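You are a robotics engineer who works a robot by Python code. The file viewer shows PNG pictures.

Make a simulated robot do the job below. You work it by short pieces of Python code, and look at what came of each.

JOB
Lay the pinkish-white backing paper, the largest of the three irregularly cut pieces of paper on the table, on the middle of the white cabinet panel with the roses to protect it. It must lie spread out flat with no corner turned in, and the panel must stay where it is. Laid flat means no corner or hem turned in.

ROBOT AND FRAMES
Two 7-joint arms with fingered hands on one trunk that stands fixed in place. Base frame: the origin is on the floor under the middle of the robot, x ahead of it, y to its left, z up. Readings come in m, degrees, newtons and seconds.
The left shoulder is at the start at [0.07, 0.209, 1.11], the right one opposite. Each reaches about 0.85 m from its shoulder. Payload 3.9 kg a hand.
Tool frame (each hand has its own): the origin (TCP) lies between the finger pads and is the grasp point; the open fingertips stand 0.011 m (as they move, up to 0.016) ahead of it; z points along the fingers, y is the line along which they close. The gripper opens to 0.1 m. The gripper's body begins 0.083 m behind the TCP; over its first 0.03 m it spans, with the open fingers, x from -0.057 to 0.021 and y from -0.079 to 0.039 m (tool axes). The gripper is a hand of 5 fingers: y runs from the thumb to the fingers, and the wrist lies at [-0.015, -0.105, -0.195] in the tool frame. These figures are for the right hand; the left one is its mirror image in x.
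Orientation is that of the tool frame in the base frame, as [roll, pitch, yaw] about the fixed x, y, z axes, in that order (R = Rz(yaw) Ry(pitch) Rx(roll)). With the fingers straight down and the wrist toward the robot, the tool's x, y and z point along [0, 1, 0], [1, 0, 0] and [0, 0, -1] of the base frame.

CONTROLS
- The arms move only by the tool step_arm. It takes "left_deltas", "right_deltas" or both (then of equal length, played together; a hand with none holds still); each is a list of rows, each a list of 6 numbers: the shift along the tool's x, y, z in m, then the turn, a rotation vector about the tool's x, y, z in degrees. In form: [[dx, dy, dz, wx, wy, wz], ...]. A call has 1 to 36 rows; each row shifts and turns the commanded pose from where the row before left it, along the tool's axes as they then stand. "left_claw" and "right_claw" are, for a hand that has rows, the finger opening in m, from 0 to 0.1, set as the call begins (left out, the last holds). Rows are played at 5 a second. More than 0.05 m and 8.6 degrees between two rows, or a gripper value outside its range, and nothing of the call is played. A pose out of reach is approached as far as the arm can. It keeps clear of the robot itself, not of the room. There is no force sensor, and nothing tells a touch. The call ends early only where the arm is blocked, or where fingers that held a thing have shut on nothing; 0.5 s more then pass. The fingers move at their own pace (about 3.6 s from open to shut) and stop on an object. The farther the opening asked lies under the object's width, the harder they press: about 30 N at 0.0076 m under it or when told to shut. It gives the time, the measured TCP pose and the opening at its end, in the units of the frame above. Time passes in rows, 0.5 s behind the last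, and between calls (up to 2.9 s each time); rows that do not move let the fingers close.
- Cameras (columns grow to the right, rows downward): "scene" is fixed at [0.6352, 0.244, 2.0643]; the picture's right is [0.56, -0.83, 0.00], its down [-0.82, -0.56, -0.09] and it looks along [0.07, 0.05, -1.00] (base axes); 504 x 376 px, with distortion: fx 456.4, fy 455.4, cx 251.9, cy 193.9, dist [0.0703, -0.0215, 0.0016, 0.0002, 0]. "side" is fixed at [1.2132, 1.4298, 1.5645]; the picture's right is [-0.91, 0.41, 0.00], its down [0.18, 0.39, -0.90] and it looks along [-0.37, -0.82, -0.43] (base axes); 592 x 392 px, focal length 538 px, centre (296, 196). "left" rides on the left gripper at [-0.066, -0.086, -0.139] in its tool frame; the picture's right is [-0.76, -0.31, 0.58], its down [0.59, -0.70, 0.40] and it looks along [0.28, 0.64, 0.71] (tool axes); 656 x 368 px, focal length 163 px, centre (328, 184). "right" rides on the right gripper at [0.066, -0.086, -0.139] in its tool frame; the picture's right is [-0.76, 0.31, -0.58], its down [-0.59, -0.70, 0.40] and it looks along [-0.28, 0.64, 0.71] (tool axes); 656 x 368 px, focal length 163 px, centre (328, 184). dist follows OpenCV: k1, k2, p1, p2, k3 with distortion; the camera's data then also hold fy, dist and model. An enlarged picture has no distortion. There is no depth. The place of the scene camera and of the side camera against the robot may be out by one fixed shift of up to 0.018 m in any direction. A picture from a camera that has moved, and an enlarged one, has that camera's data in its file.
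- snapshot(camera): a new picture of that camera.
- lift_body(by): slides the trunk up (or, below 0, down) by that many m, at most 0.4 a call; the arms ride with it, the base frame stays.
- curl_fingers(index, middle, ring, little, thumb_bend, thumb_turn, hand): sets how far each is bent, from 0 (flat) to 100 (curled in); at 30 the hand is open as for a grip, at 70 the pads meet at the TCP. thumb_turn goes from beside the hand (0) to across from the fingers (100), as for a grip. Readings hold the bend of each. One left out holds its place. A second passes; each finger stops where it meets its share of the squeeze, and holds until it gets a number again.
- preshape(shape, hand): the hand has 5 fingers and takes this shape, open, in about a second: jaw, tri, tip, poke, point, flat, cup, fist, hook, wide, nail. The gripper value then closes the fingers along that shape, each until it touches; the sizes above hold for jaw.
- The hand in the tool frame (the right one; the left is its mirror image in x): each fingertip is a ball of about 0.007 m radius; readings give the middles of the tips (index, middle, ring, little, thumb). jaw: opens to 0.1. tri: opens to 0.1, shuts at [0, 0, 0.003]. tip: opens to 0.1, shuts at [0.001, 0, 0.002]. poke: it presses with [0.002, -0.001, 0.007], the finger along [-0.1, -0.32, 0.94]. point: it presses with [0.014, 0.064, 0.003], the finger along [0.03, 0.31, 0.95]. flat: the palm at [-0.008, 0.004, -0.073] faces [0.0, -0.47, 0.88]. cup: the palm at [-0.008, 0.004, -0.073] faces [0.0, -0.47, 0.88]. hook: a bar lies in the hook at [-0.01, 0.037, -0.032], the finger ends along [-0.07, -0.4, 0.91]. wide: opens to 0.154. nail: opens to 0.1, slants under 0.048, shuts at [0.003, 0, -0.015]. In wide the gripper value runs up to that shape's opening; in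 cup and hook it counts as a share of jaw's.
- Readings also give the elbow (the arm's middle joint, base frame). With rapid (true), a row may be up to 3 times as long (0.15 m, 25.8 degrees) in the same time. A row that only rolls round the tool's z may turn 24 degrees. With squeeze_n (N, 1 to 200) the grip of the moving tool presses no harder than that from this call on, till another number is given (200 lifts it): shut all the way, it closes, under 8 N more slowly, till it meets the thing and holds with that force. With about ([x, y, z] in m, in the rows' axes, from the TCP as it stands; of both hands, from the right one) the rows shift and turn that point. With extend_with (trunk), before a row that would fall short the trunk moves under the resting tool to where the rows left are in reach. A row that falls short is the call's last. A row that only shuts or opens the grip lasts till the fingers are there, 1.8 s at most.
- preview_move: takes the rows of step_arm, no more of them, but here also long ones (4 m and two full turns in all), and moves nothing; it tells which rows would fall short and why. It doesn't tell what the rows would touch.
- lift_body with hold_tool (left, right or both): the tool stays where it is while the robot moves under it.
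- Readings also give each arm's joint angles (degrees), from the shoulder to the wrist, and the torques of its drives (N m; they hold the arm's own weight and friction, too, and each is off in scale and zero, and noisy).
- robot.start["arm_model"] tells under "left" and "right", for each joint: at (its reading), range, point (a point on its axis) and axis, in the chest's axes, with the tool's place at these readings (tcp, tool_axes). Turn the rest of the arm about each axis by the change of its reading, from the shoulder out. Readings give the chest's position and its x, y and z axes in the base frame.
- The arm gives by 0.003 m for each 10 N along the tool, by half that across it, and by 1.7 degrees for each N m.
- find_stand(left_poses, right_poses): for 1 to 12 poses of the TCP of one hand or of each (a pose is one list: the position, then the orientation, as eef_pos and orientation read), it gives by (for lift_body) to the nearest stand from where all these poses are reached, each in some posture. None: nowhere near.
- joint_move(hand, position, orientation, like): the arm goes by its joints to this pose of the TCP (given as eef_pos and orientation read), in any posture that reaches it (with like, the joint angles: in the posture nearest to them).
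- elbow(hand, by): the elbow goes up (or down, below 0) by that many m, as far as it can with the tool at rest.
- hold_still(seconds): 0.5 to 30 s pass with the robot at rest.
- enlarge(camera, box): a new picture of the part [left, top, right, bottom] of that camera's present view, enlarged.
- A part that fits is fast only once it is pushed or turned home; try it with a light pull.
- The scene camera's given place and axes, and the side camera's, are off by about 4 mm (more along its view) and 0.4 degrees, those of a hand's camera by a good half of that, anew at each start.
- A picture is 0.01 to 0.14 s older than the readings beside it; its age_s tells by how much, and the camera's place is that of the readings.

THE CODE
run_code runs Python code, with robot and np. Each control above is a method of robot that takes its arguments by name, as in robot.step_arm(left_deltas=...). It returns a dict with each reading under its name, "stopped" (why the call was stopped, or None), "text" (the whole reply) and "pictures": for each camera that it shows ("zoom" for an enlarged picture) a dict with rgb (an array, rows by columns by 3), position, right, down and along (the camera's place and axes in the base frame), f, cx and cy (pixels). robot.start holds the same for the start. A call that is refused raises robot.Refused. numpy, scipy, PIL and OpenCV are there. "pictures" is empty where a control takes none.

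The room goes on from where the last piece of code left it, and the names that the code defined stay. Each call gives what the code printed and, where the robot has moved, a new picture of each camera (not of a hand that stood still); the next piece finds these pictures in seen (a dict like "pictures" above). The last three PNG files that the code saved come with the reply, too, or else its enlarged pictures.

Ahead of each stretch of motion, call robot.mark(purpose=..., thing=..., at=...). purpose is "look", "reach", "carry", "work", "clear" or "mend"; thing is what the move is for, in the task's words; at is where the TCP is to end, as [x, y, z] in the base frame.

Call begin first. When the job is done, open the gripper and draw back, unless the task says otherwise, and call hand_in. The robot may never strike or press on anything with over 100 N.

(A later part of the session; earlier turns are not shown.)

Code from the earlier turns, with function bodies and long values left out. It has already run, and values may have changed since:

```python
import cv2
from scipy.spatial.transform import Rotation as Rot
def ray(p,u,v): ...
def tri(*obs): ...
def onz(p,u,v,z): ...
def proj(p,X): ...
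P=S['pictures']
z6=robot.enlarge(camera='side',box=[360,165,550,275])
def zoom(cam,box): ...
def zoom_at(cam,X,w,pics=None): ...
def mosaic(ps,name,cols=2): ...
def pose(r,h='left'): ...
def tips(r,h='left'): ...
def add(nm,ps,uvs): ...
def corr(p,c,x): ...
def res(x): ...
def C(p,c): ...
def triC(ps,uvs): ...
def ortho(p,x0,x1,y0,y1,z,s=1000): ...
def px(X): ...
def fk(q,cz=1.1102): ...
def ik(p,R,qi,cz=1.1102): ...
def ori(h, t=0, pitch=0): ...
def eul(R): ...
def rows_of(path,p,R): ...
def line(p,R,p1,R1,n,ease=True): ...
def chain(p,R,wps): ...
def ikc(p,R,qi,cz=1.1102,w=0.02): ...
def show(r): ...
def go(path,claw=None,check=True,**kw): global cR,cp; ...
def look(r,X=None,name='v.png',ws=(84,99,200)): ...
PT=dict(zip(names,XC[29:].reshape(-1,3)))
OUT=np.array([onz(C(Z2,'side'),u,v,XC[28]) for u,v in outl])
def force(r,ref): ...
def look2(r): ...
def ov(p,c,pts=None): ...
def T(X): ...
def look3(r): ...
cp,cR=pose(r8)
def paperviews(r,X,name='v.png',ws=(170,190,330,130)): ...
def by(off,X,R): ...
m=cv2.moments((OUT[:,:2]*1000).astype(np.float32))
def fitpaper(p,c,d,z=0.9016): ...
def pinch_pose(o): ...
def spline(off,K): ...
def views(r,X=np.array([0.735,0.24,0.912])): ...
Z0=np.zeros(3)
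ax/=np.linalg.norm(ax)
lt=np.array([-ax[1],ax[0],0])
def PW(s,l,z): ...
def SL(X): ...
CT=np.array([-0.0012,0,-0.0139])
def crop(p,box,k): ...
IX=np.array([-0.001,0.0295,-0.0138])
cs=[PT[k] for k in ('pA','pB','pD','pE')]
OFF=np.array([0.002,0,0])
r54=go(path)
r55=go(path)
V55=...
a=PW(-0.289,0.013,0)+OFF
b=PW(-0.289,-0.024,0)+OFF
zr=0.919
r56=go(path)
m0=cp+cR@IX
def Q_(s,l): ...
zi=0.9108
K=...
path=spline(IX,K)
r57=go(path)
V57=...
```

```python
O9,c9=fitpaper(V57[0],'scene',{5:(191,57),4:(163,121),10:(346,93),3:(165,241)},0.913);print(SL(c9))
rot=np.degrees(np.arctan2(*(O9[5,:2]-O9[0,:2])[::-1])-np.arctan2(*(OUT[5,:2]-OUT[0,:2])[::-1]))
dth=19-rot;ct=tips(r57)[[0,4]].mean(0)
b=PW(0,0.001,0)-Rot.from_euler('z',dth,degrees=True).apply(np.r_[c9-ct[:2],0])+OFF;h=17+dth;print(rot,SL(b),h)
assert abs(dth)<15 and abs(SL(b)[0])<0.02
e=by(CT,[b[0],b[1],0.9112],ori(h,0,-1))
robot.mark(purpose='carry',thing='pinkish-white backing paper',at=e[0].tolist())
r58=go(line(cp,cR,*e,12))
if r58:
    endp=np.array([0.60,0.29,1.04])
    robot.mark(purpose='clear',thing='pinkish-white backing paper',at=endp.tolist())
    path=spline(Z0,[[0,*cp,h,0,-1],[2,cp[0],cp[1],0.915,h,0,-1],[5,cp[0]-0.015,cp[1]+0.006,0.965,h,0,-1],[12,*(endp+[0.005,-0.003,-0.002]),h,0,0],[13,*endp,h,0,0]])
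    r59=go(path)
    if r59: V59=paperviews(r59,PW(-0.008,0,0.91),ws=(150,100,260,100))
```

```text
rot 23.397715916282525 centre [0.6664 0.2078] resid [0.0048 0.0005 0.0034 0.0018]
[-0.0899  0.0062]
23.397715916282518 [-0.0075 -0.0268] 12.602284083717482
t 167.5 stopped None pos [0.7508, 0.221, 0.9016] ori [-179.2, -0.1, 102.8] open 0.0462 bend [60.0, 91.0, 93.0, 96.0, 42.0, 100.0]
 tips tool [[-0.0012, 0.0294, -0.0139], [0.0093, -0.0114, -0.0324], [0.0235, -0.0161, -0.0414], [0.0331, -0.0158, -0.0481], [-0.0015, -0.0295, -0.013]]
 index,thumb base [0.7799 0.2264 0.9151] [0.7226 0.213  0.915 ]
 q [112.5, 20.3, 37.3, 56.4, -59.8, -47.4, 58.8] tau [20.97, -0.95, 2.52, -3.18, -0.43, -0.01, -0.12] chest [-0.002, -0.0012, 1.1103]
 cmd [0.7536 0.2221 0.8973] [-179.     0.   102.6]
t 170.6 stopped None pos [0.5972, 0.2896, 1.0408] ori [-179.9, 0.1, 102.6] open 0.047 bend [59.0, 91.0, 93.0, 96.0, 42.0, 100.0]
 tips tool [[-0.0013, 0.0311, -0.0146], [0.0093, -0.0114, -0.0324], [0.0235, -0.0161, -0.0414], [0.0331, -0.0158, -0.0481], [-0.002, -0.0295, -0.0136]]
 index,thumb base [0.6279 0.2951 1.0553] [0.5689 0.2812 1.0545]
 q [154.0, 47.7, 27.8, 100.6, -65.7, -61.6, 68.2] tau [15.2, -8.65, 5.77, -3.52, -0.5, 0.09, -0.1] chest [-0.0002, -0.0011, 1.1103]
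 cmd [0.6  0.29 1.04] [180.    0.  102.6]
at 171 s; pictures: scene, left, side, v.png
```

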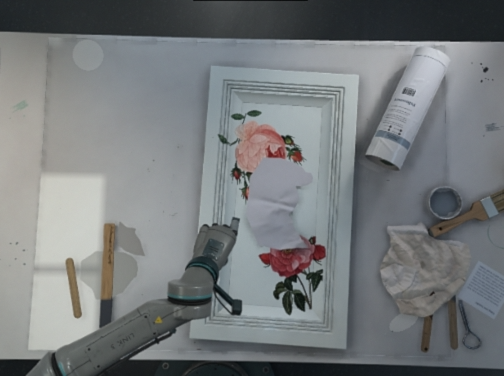

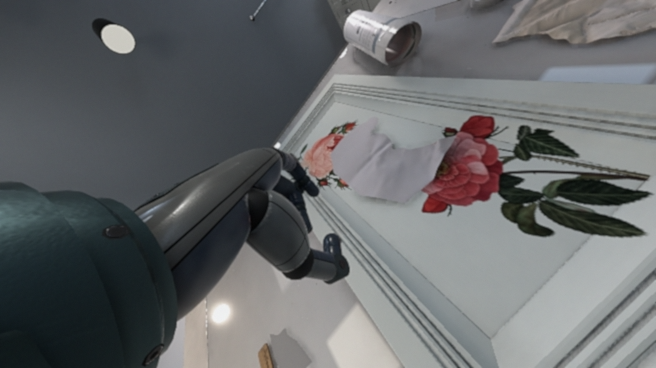

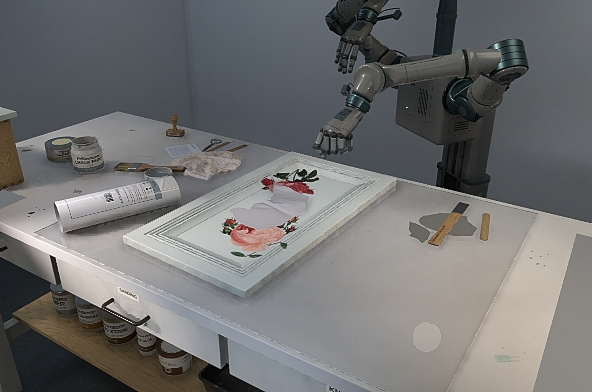

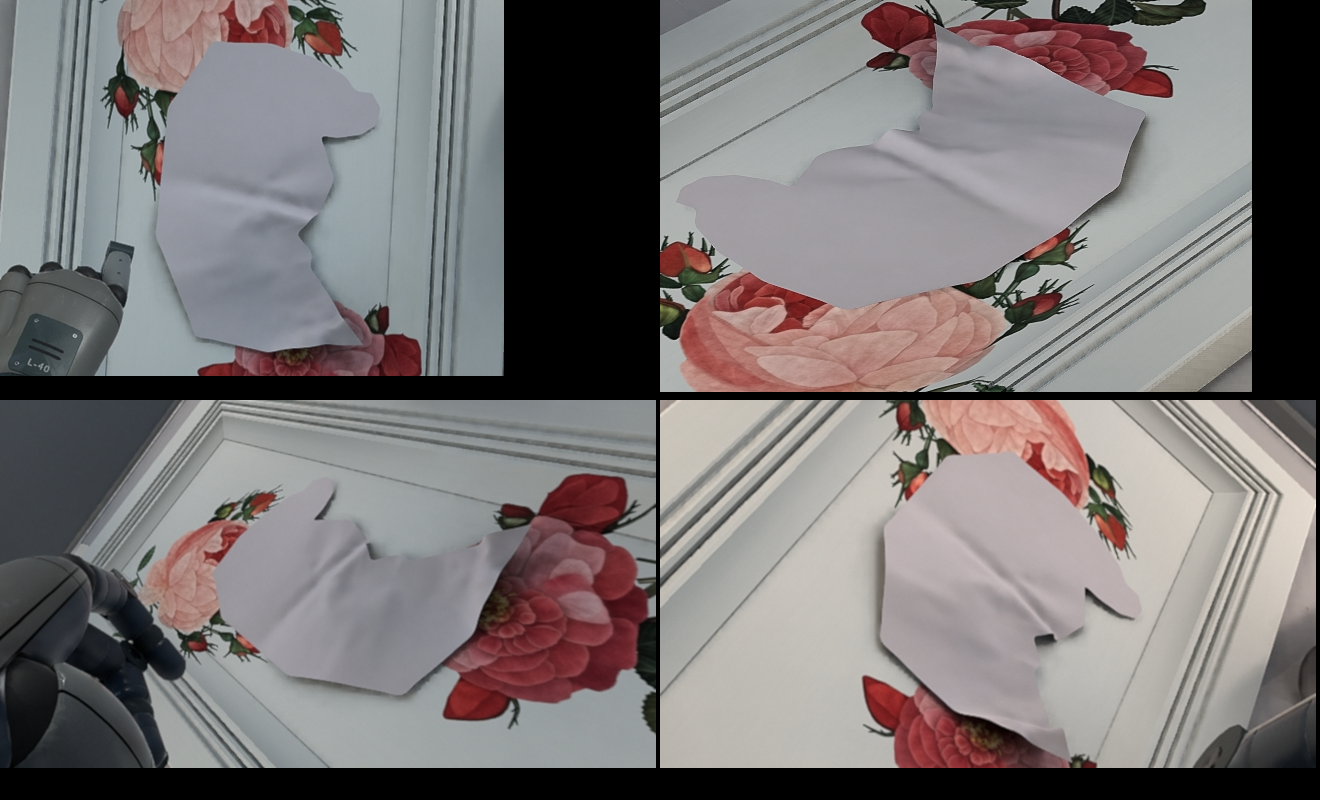

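```python
for nm,uv in [('k4',[(195,337),(486,111),(403,295),(220,240)]),('tip',[(361,348),(275,23),(532,122),(411,363)]),('i3',[(155,238),(460,185),(289,276),(224,128)]),('k3',[(298,233),(257,131),(371,159),(374,237)]),('notch',[(322,136),(131,185),(313,119),(424,187)]),('nose',[(373,93),(17,201),None,None]),('far5',[(209,42),(186,310),None,None])]:
    X,e=triC(V59,uv);print(nm,SL(X),round(X[2]-0.9075,4),np.round(e,4))
ol=[(361,348),(320,345),(275,351),(195,337),(155,238),(168,109),(209,42),(270,43),(310,54),(344,74),(357,91),(373,93),(379,108),(376,124),(356,137),(322,136),(333,178),(318,212),(298,233),(313,256),(312,270),(336,308)]
Q=np.array([onz(C(V59[0],'scene'),*uv,0.911)[:2] for uv in ol]);mm=cv2.moments((Q*1000).astype(np.float32))
print('area ratio',mm['m00']/m['m00'],'centre off',SL(np.array([mm['m10'],mm['m01']])/mm['m00']/1000))
pics=dict(P);pics['left']=robot.snapshot(camera='left')['pictures']['left']
F2=zoom_at('scene',PT['pB'],90);F3=zoom_at('scene',PT['pD'],90);F4=zoom_at('side',PW(-0.07,-0.01,0.912),60);F5=zoom_at('left',PW(-0.08,-0.02,0.912),130,pics)
mosaic([F5,F4,ov(F2,'scene',cs),ov(F3,'scene',cs)],'v.png')
```

```text
k4 [-0.1084  0.0388] 0.0037 [0.0009 0.0006 0.0007 0.0008]
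tip [-0.1068 -0.084 ] 0.0177 [0.0023 0.0014 0.0022 0.0007]
i3 [-0.0364  0.0735] 0.0056 [0.0013 0.0008 0.0005 0.0007]
k3 [-0.0262 -0.033 ] 0.0053 [0.0007 0.0004 0.0007 0.0005]
notch [ 0.048  -0.0465] 0.004 [0.0007 0.0003 0.0011 0.0011]
nose [ 0.0831 -0.0839] -0.0006 [0.0003 0.0003]
far5 [0.1152 0.0413] -0.0003 [0.0017 0.0017]
area ratio 0.9765736383390429 centre off [0.0025 0.0016]
at 171 s; pictures: v.png
```

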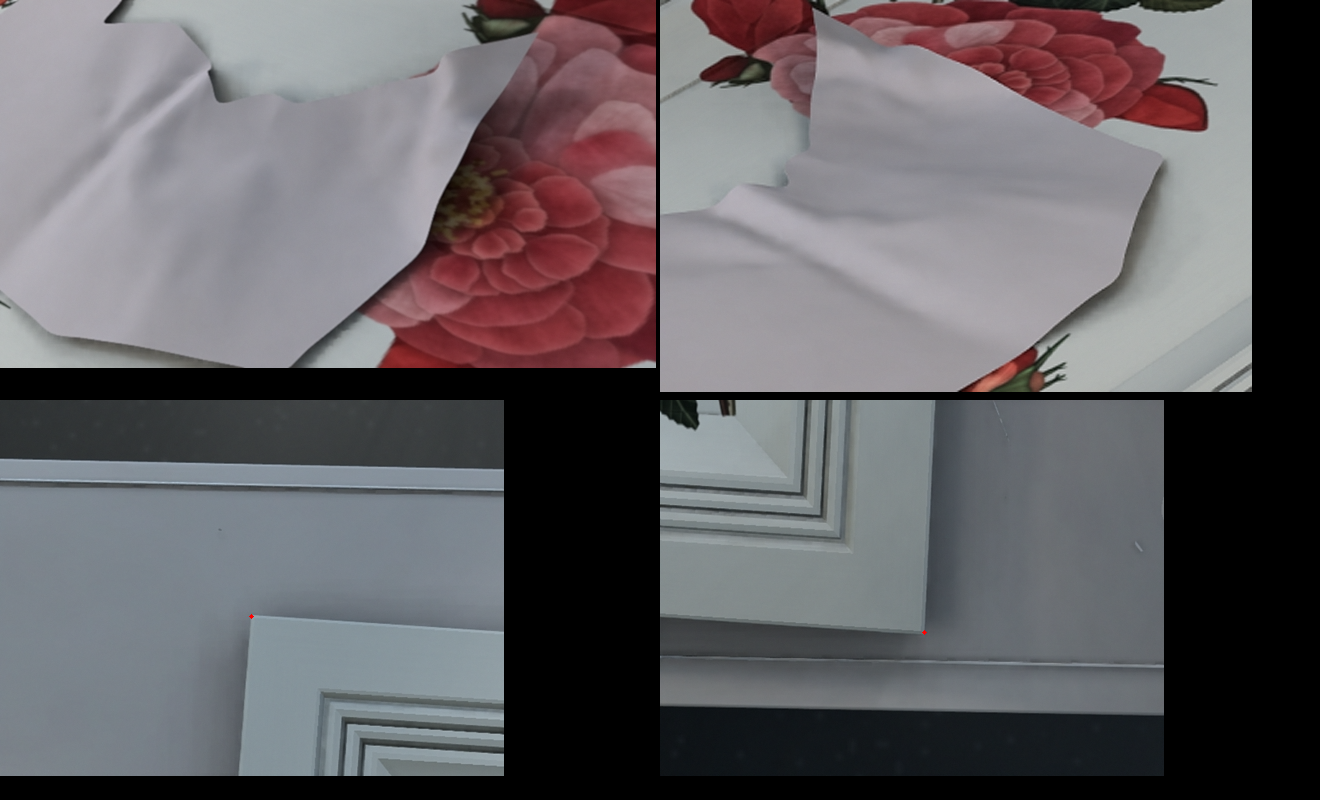

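```python
TH=np.array([-0.002,-0.0206,-0.014]);m0=cp+cR@TH
a=PW(-0.101,-0.074,0)+OFF;b=PW(-0.104,-0.077,0)+OFF
path=spline(TH,[[0,*m0,h,0,0],[11,*a[:2],0.950,66,-14,-1.5],[13,*a[:2],0.934,69,-15,-1.5],[17,*b[:2],0.9145,69,-15,-1.5],[19,*b[:2],0.9115,69,-15,-1.5],[20,*b[:2],0.9115,69,-15,-1.5]])
print(np.max([np.linalg.norm(r[3:]) for r in rows_of(path,cp,cR)]))
robot.mark(purpose='mend',thing='pinkish-white backing paper',at=path[-1][0].tolist())
r60=go(path,claw=0.025)
if r60: V60=paperviews(r60,PW(-0.06,-0.03,0.91),ws=(170,90,260,100));print([SL(t) for t in tips(r60)[[0,4]]])
```

```text
7.670000583242201
t 174.7 stopped None pos [0.7052, 0.1485, 0.9007] ori [-178.4, 15.1, 159.3] open 0.0254 bend [72.0, 91.0, 94.0, 96.0, 47.0, 100.0]
 tips tool [[-0.0034, 0.0195, -0.0143], [0.0093, -0.0114, -0.0324], [0.0234, -0.0166, -0.0418], [0.0337, -0.0154, -0.0489], [-0.0015, -0.0206, -0.0149]]
 index,thumb base [0.712  0.1672 0.9149] [0.6957 0.1305 0.916 ]
 q [121.7, -0.4, 22.9, 66.9, -49.7, -66.3, 142.3] tau [21.25, 1.49, 1.06, -3.65, -0.43, -0.35, -0.12] chest [-0.0005, -0.0011, 1.1103]
 cmd [0.7071 0.1471 0.8969] [-178.4   15.   159.4]
[array([-0.0711, -0.0518]), array([-0.1037, -0.0752])]
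at 175 s; pictures: scene, left, side, v.png
```

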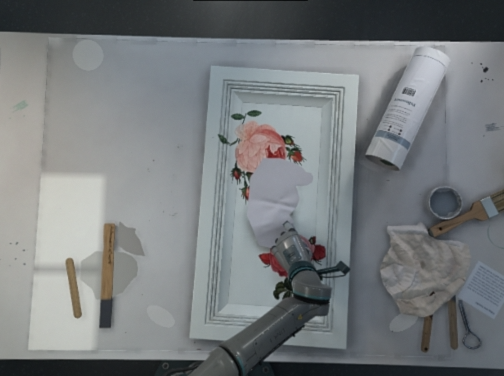

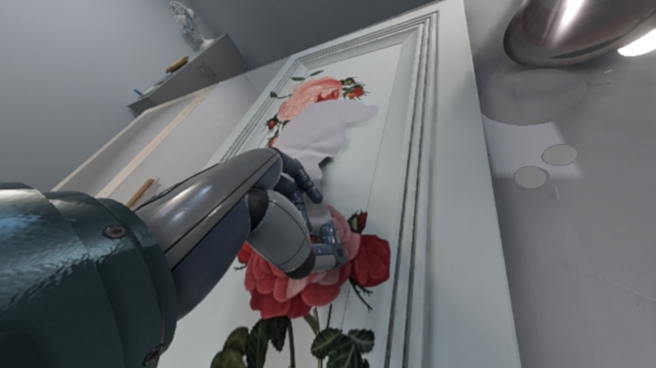

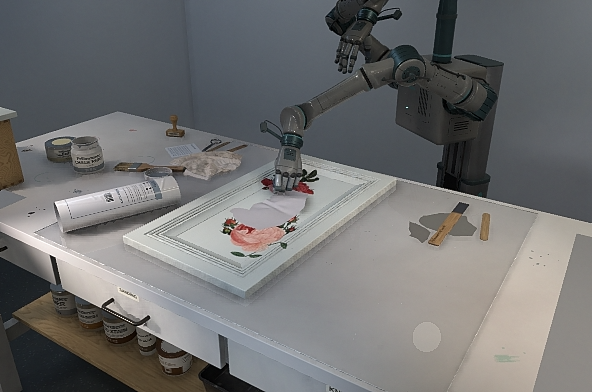

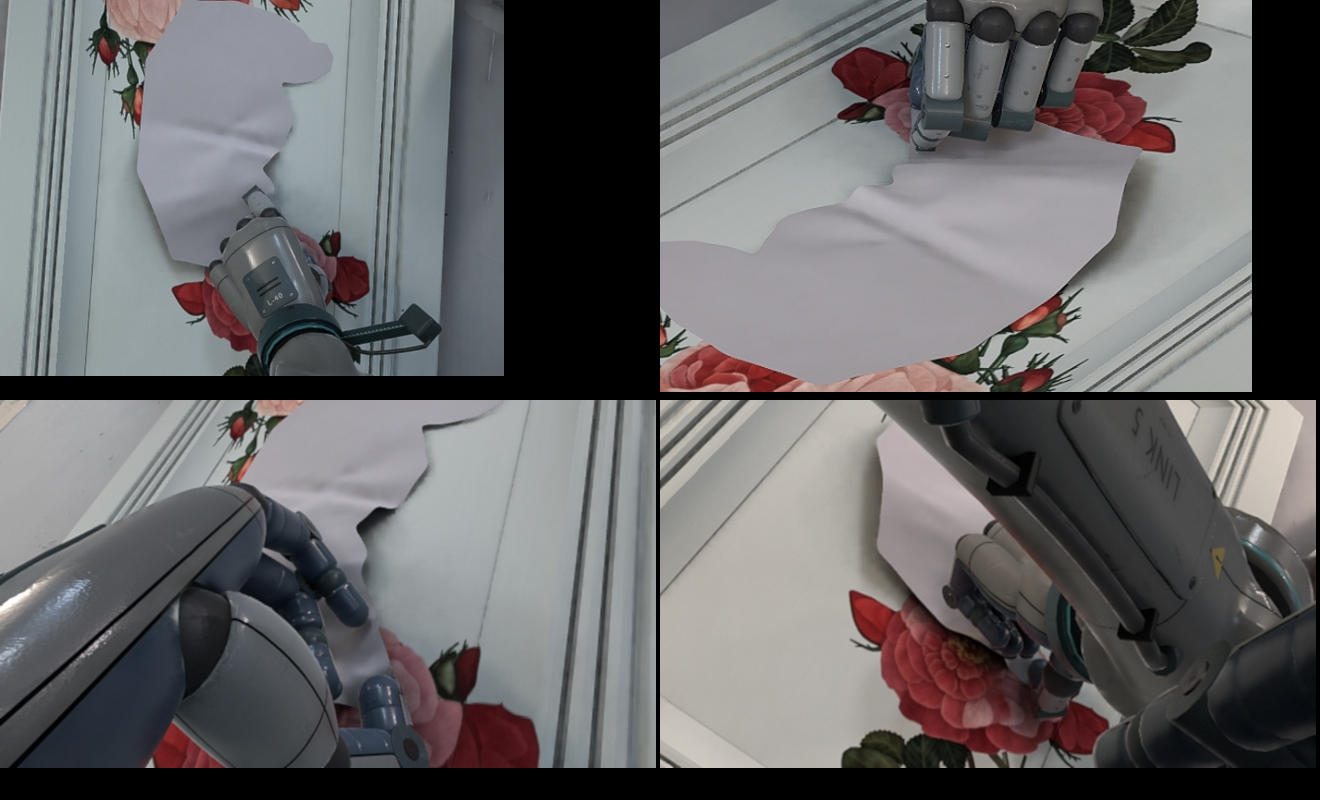

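```python
endp=np.array([0.54,0.33,1.08])
robot.mark(purpose='clear',thing='pinkish-white backing paper',at=endp.tolist())
path=spline(Z0,[[0,*cp,69,-15,-1.5],[1,cp[0],cp[1],0.912,69,-15,-1.5],[4,cp[0]-0.012,cp[1]+0.01,0.97,65,-14,-1],[15,*(endp+[0.004,-0.004,-0.001]),21,0,0],[16,*endp,20,0,0]])
r61=go(path,claw=0.1)
if r61: V61=paperviews(r61,PW(-0.008,0,0.91),ws=(150,100,200,100))
```

```text
t 178.4 stopped None pos [0.537, 0.3311, 1.0818] ori [179.7, 0.1, 109.8] open 0.0995 bend [30.0, 91.0, 94.0, 96.0, 28.0, 98.0]
 tips tool [[0.0003, 0.0563, 0.0], [0.0093, -0.0114, -0.0324], [0.0234, -0.0166, -0.0418], [0.0337, -0.0154, -0.0489], [-0.0008, -0.0576, 0.0028]]
 index,thumb base [0.5899 0.3505 1.0821] [0.4831 0.3108 1.0787]
 q [167.5, 61.4, 27.2, 109.4, -66.0, -81.1, 78.2] tau [11.73, -12.0, 6.29, -2.72, -0.59, 0.18, -0.11] chest [-0.0001, 0.0001, 1.1098]
 cmd [0.54 0.33 1.08] [-180.    0.  110.]
at 178 s; pictures: scene, left, side, v.png
```

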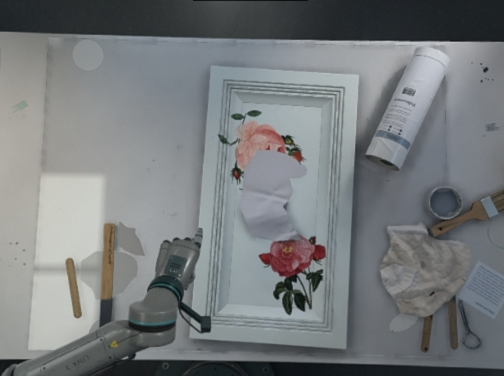

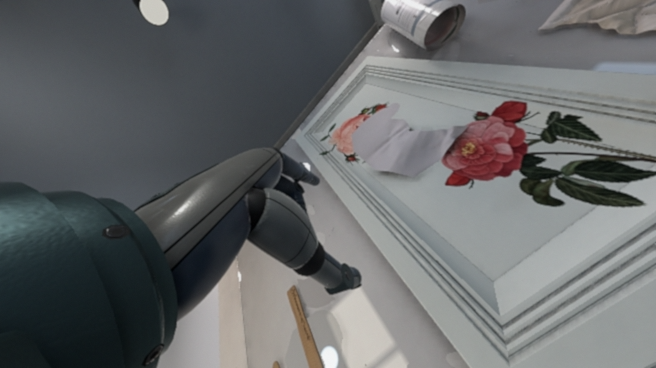

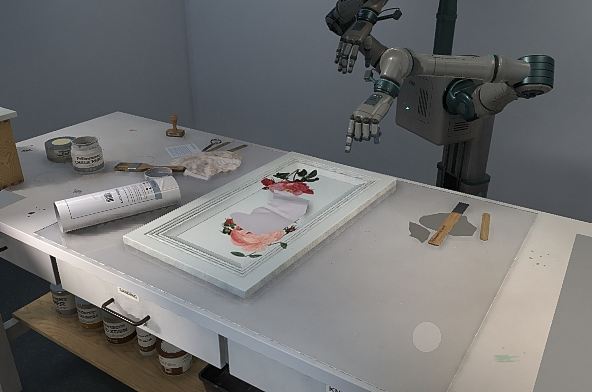

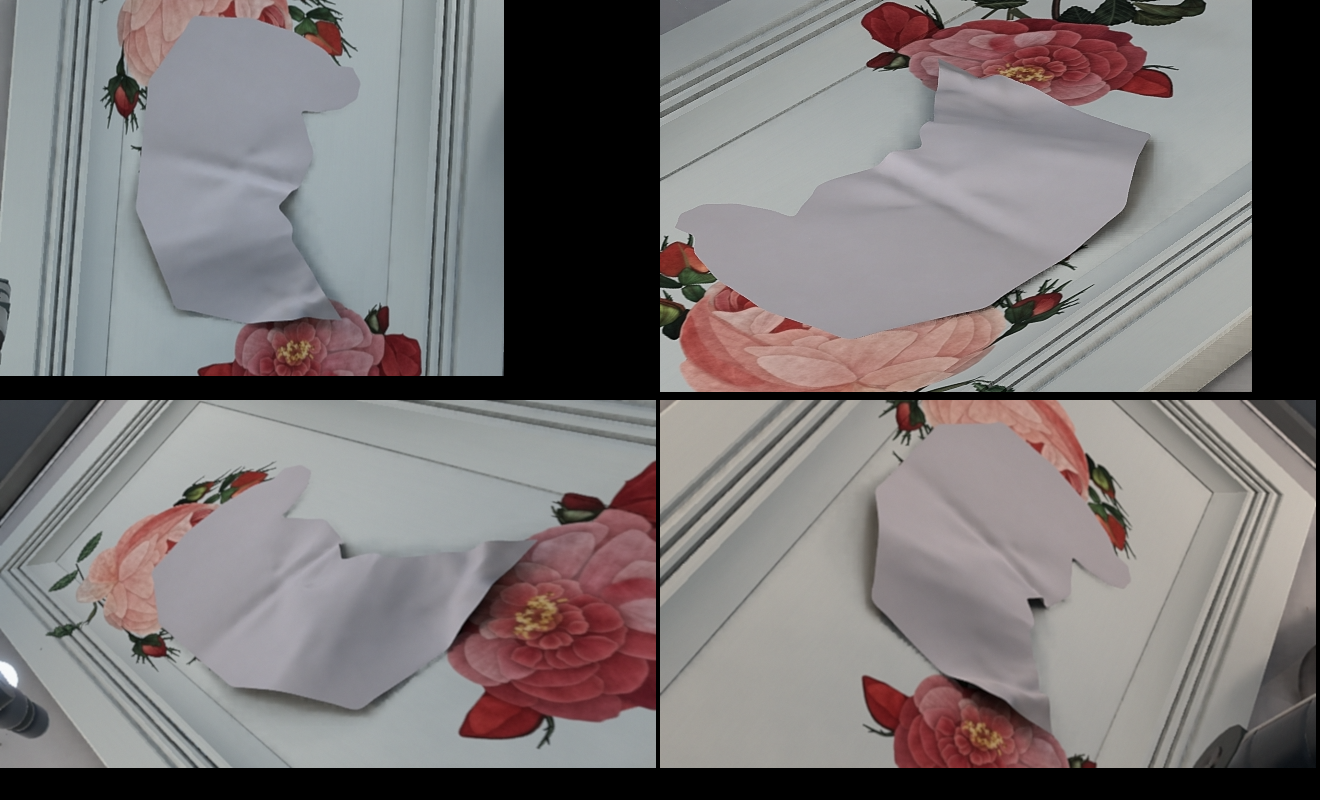

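```python
R61={}
for nm,uv in [('k4',[(176,309),(491,134),(359,310),(212,201)]),('tip',[(339,320),(278,62),(535,140),(391,332)]),('i3',[(136,210),(466,204),(233,286),(216,90)]),('k3',[(279,206),(261,147),(341,158),(367,197)]),('i18',[(293,227),(264,125),(374,152),(374,218)]),('notch',[(302,111),(134,216),(284,117),(412,158)]),('far5',[(189,17),(189,339),None,None])]:
    X,e=triC(V61,uv);R61[nm]=X;print(nm,SL(X),round(X[2]-0.9075,4),np.round(e,4))
A_,B_=R61['k4'],R61['i3'];n=np.cross(B_-A_,[0,0,1]);n/=np.linalg.norm(n)
for c,i,pts in [('side',1,[(470,185),(476,165),(483,148)]),('left',2,[(270,289),(295,293),(325,303)])]:
    out=[]
    for u in pts:
        o,d=ray(C(V61[i],c),*u);X=o+d*((A_-o)@n)/(d@n);out.append((float(round(SL(X)[0],3)),float(round(X[2]-0.9075,4))))
    print(c,out)
O10,c10=fitpaper(V61[0],'scene',{0:(339,320),2:(176,309),3:(136,210),5:(189,17),14:(302,111),17:(279,206),10:(353,68)},0.911);print(SL(c10))
```

```text
k4 [-0.0885  0.0543] 0.0045 [0.0009 0.0009 0.0014 0.0007]
tip [-0.0878 -0.0679] 0.0088 [0.002  0.0017 0.0022 0.0008]
i3 [-0.0175  0.0889] 0.0086 [0.0004 0.0007 0.0013 0.0007]
k3 [-0.0071 -0.0168] 0.0104 [0.001  0.0013 0.0017 0.001 ]
i18 [-0.0225 -0.0272] 0.0127 [0.0014 0.0016 0.0017 0.0021]
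notch [ 0.0657 -0.0309] 0.0016 [0.0001 0.0009 0.0018 0.0013]
far5 [0.1334 0.0577] -0.0001 [0.0017 0.0017]
side [(-0.031, 0.0098), (-0.047, 0.0106), (-0.067, 0.0082)]
left [(-0.044, 0.0167), (-0.058, 0.0168), (-0.073, 0.0096)]
rot 18.25121323762142 centre [0.7562 0.273 ] resid [0.0077 0.0014 0.0001 0.0023 0.0029 0.0028 0.0046]
[0.0206 0.0171]
at 178 s; pictures: none, as the robot has not moved
```

```python
a=PW(0.019,0.02,0)+OFF;b=PW(0.019-0.021,0.02-0.016,0)+OFF;zt=0.9118
robot.mark(purpose='mend',thing='pinkish-white backing paper',at=[b[0],b[1],zt])
path=spline(Z0,[[0,*cp,20,0,0],[2,*(cp+[0.02,-0.005,-0.008]),20,0,0],[11,*(a[:2]-[0.004,0]),0.955,22,0,-2.7],[13,*a[:2],0.935,22,0,-2.7],[16,*a[:2],0.915,22,0,-2.7],[17,*a[:2],zt,22,0,-2.7],[18,*a[:2],zt,22,0,-2.7],[25,*b[:2],zt,22,0,-2.7],[26,*b[:2],zt,22,0,-2.7]])
r62=go(path)
if r62:
    V62=paperviews(r62,PW(-0.008,0,0.91),ws=(150,100,400,100))
```

```text
t 184.0 stopped None pos [0.7432, 0.2515, 0.9158] ori [-177.5, 0.1, 112.0] open 0.0847 bend [36.0, 91.0, 94.0, 96.0, 28.0, 98.0]
 tips tool [[-0.0011, 0.0497, 0.001], [0.0093, -0.0114, -0.0324], [0.0234, -0.0166, -0.0418], [0.0337, -0.0154, -0.0489], [-0.0008, -0.0576, 0.0028]]
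 index,thumb base [0.7896 0.2691 0.9126] [0.69   0.2292 0.9155]
 q [113.4, 23.1, 40.2, 56.6, -61.9, -56.2, 68.8] tau [20.9, -1.49, 2.9, -2.08, -0.06, -0.11, -0.1] chest [-0.0007, 0.0004, 1.1107]
 cmd [0.7453 0.2503 0.9118] [-177.3    0.   112. ]
at 187 s; pictures: scene, left, side, v.png
```

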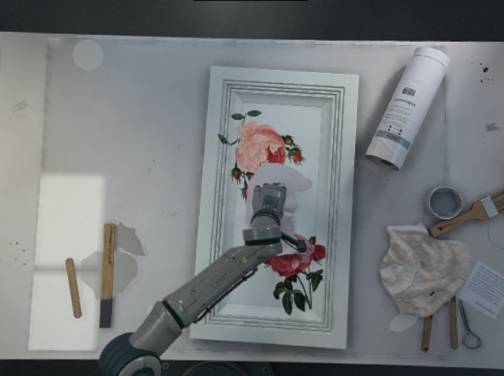

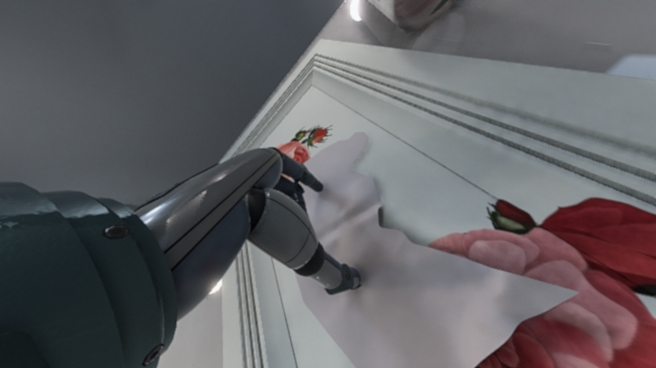

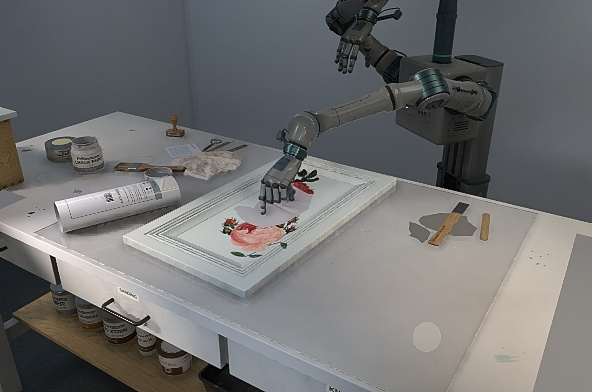

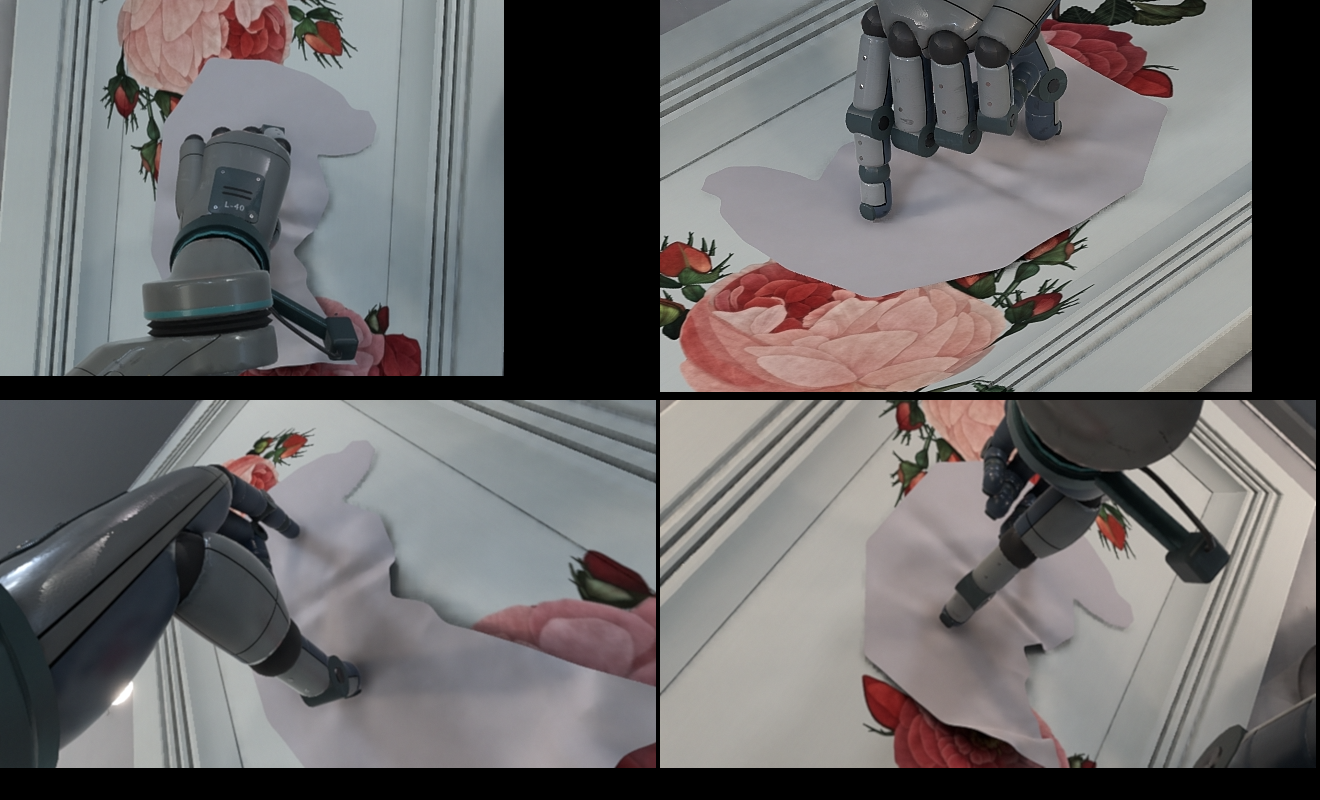

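```python
O11,c11=fitpaper(V62[0],'scene',{5:(208,58),14:(317,155),10:(368,111),3:(150,251)},0.908);d=-SL(c11);print(d)
a=cp+np.clip(d[0]*0.8,-0.012,0.012)*ax+np.clip(d[1]*0.6,-0.005,0.005)*lt
endp=np.array([0.54,0.33,1.08])
robot.mark(purpose='clear',thing='pinkish-white backing paper',at=endp.tolist())
path=spline(Z0,[[0,*cp,22,0,-2.7],[2,*a,22,0,-2.7],[3,*a[:2],0.914,22,0,-2.7],[6,*a[:2],0.95,22,0,-2.7],[9,*(a[:2]+[-0.025,0.01]),1.0,22,0,-2],[17,*(endp+[0.006,-0.002,-0.001]),20,0,0],[18,*endp,20,0,0]])
r63=go(path)
if r63: V63=paperviews(r63,PW(-0.008,0,0.91),ws=(150,100,200,100))
```

```text
rot 16.55130152194173 centre [0.734  0.2453] resid [0.0006 0.0005 0.0007 0.0015]
[ 0.0125 -0.0044]
t 192.4 stopped None pos [0.5375, 0.3316, 1.0815] ori [179.9, 0.1, 110.0] open 0.0992 bend [30.0, 91.0, 94.0, 96.0, 28.0, 98.0]
 tips tool [[-0.0003, 0.0546, 0.0005], [0.0093, -0.0114, -0.0324], [0.0234, -0.0166, -0.0418], [0.0337, -0.0154, -0.0489], [-0.0008, -0.0576, 0.0028]]
 index,thumb base [0.5889 0.35   1.0811] [0.4837 0.3111 1.0786]
 q [158.6, 67.2, 39.3, 109.3, -68.1, -89.1, 81.1] tau [13.03, -10.95, 6.32, -1.95, -0.79, 0.12, -0.04] chest [-0.0002, 0.0005, 1.1107]
 cmd [0.54 0.33 1.08] [-180.    0.  110.]
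at 192 s; pictures: scene, left, side, v.png
```

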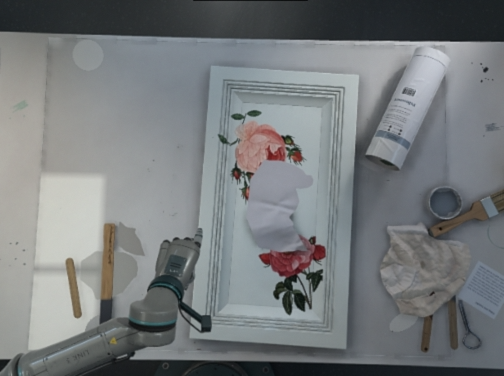

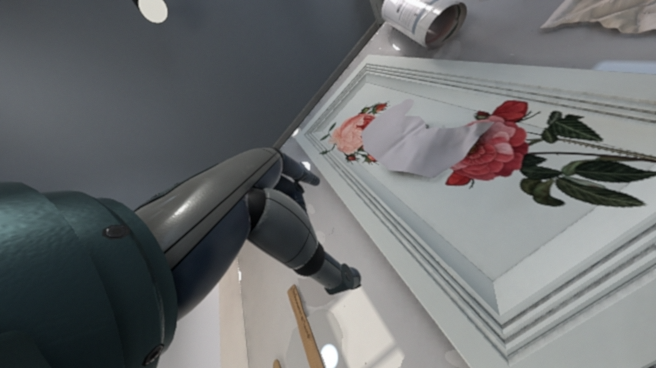

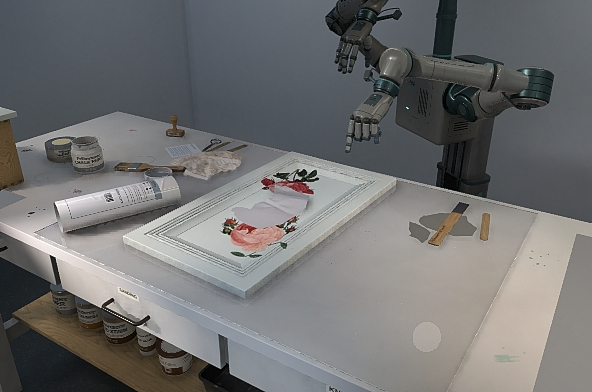

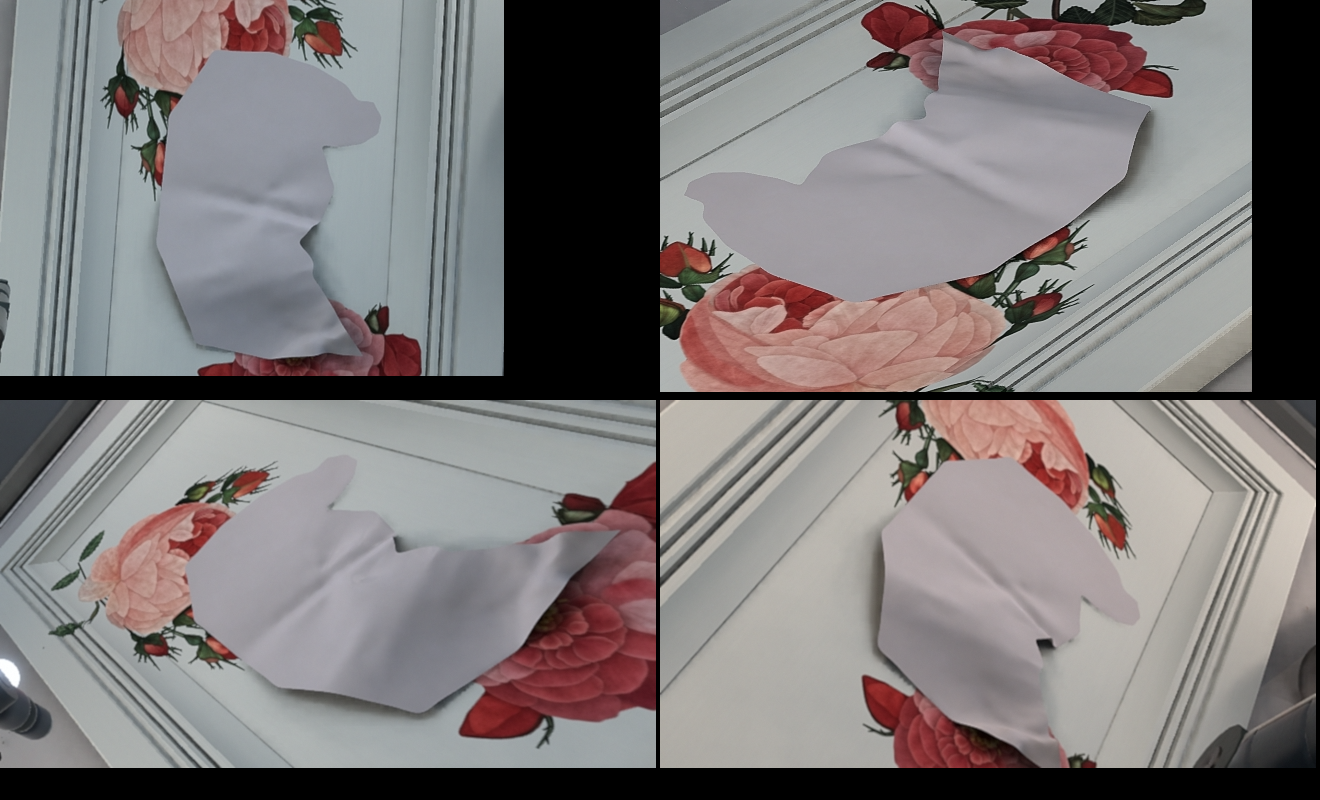

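```python
for nm,uv in [('k4',[(195,345),(491,107),(424,313),(218,248)]),('tip',[(362,354),(284,33),(616,130),None]),('i3',[(156,246),(467,175),(281,287),(222,132)]),('k3',[(300,242),(266,117),(395,152),(376,239)]),('i18',[(314,263),(269,96),(432,146),(383,260)])]:
    X,e=triC(V63,uv);print(nm,SL(X),round(X[2]-0.9075,4))
ol=[(362,354),(322,354),(277,360),(195,345),(156,246),(169,117),(210,51),(271,53),(311,64),(345,84),(358,100),(374,103),(381,118),(377,134),(357,147),(323,146),(334,188),(319,221),(300,242),(314,263),(313,278),(337,316)]
Q=np.array([onz(C(V63[0],'scene'),*uv,0.911)[:2] for uv in ol]);mm=cv2.moments((Q*1000).astype(np.float32))
print('area ratio',mm['m00']/m['m00'],'centre off',SL(np.array([mm['m10'],mm['m01']])/mm['m00']/1000))
F2=zoom_at('scene',PT['pB'],90);F3=zoom_at('scene',PT['pD'],90);F6=zoom('side',[360,165,550,275])
mosaic([z6['pictures']['zoom'],F6,ov(F2,'scene',cs),ov(F3,'scene',cs)],'v.png')
```

```text
k4 [-0.1146  0.0368] 0.0032
tip [-0.1135 -0.0857] 0.0092
i3 [-0.0434  0.0714] 0.0072
k3 [-0.0331 -0.0345] 0.01
i18 [-0.0484 -0.0447] 0.0123
area ratio 0.9749332133312077 centre off [-0.0044  0.0004]
at 192 s; pictures: v.png
```

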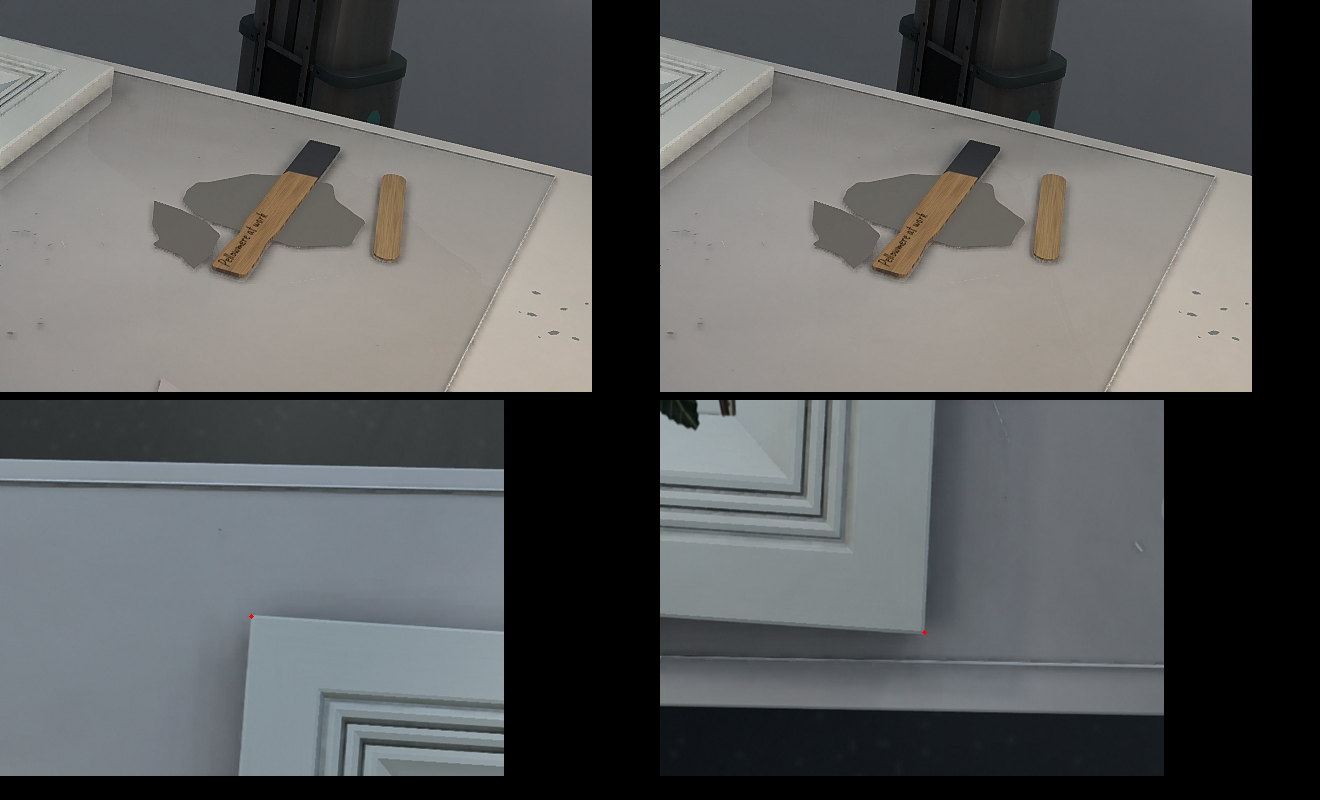

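Request:
hand_in()

```text
Handed in.
```

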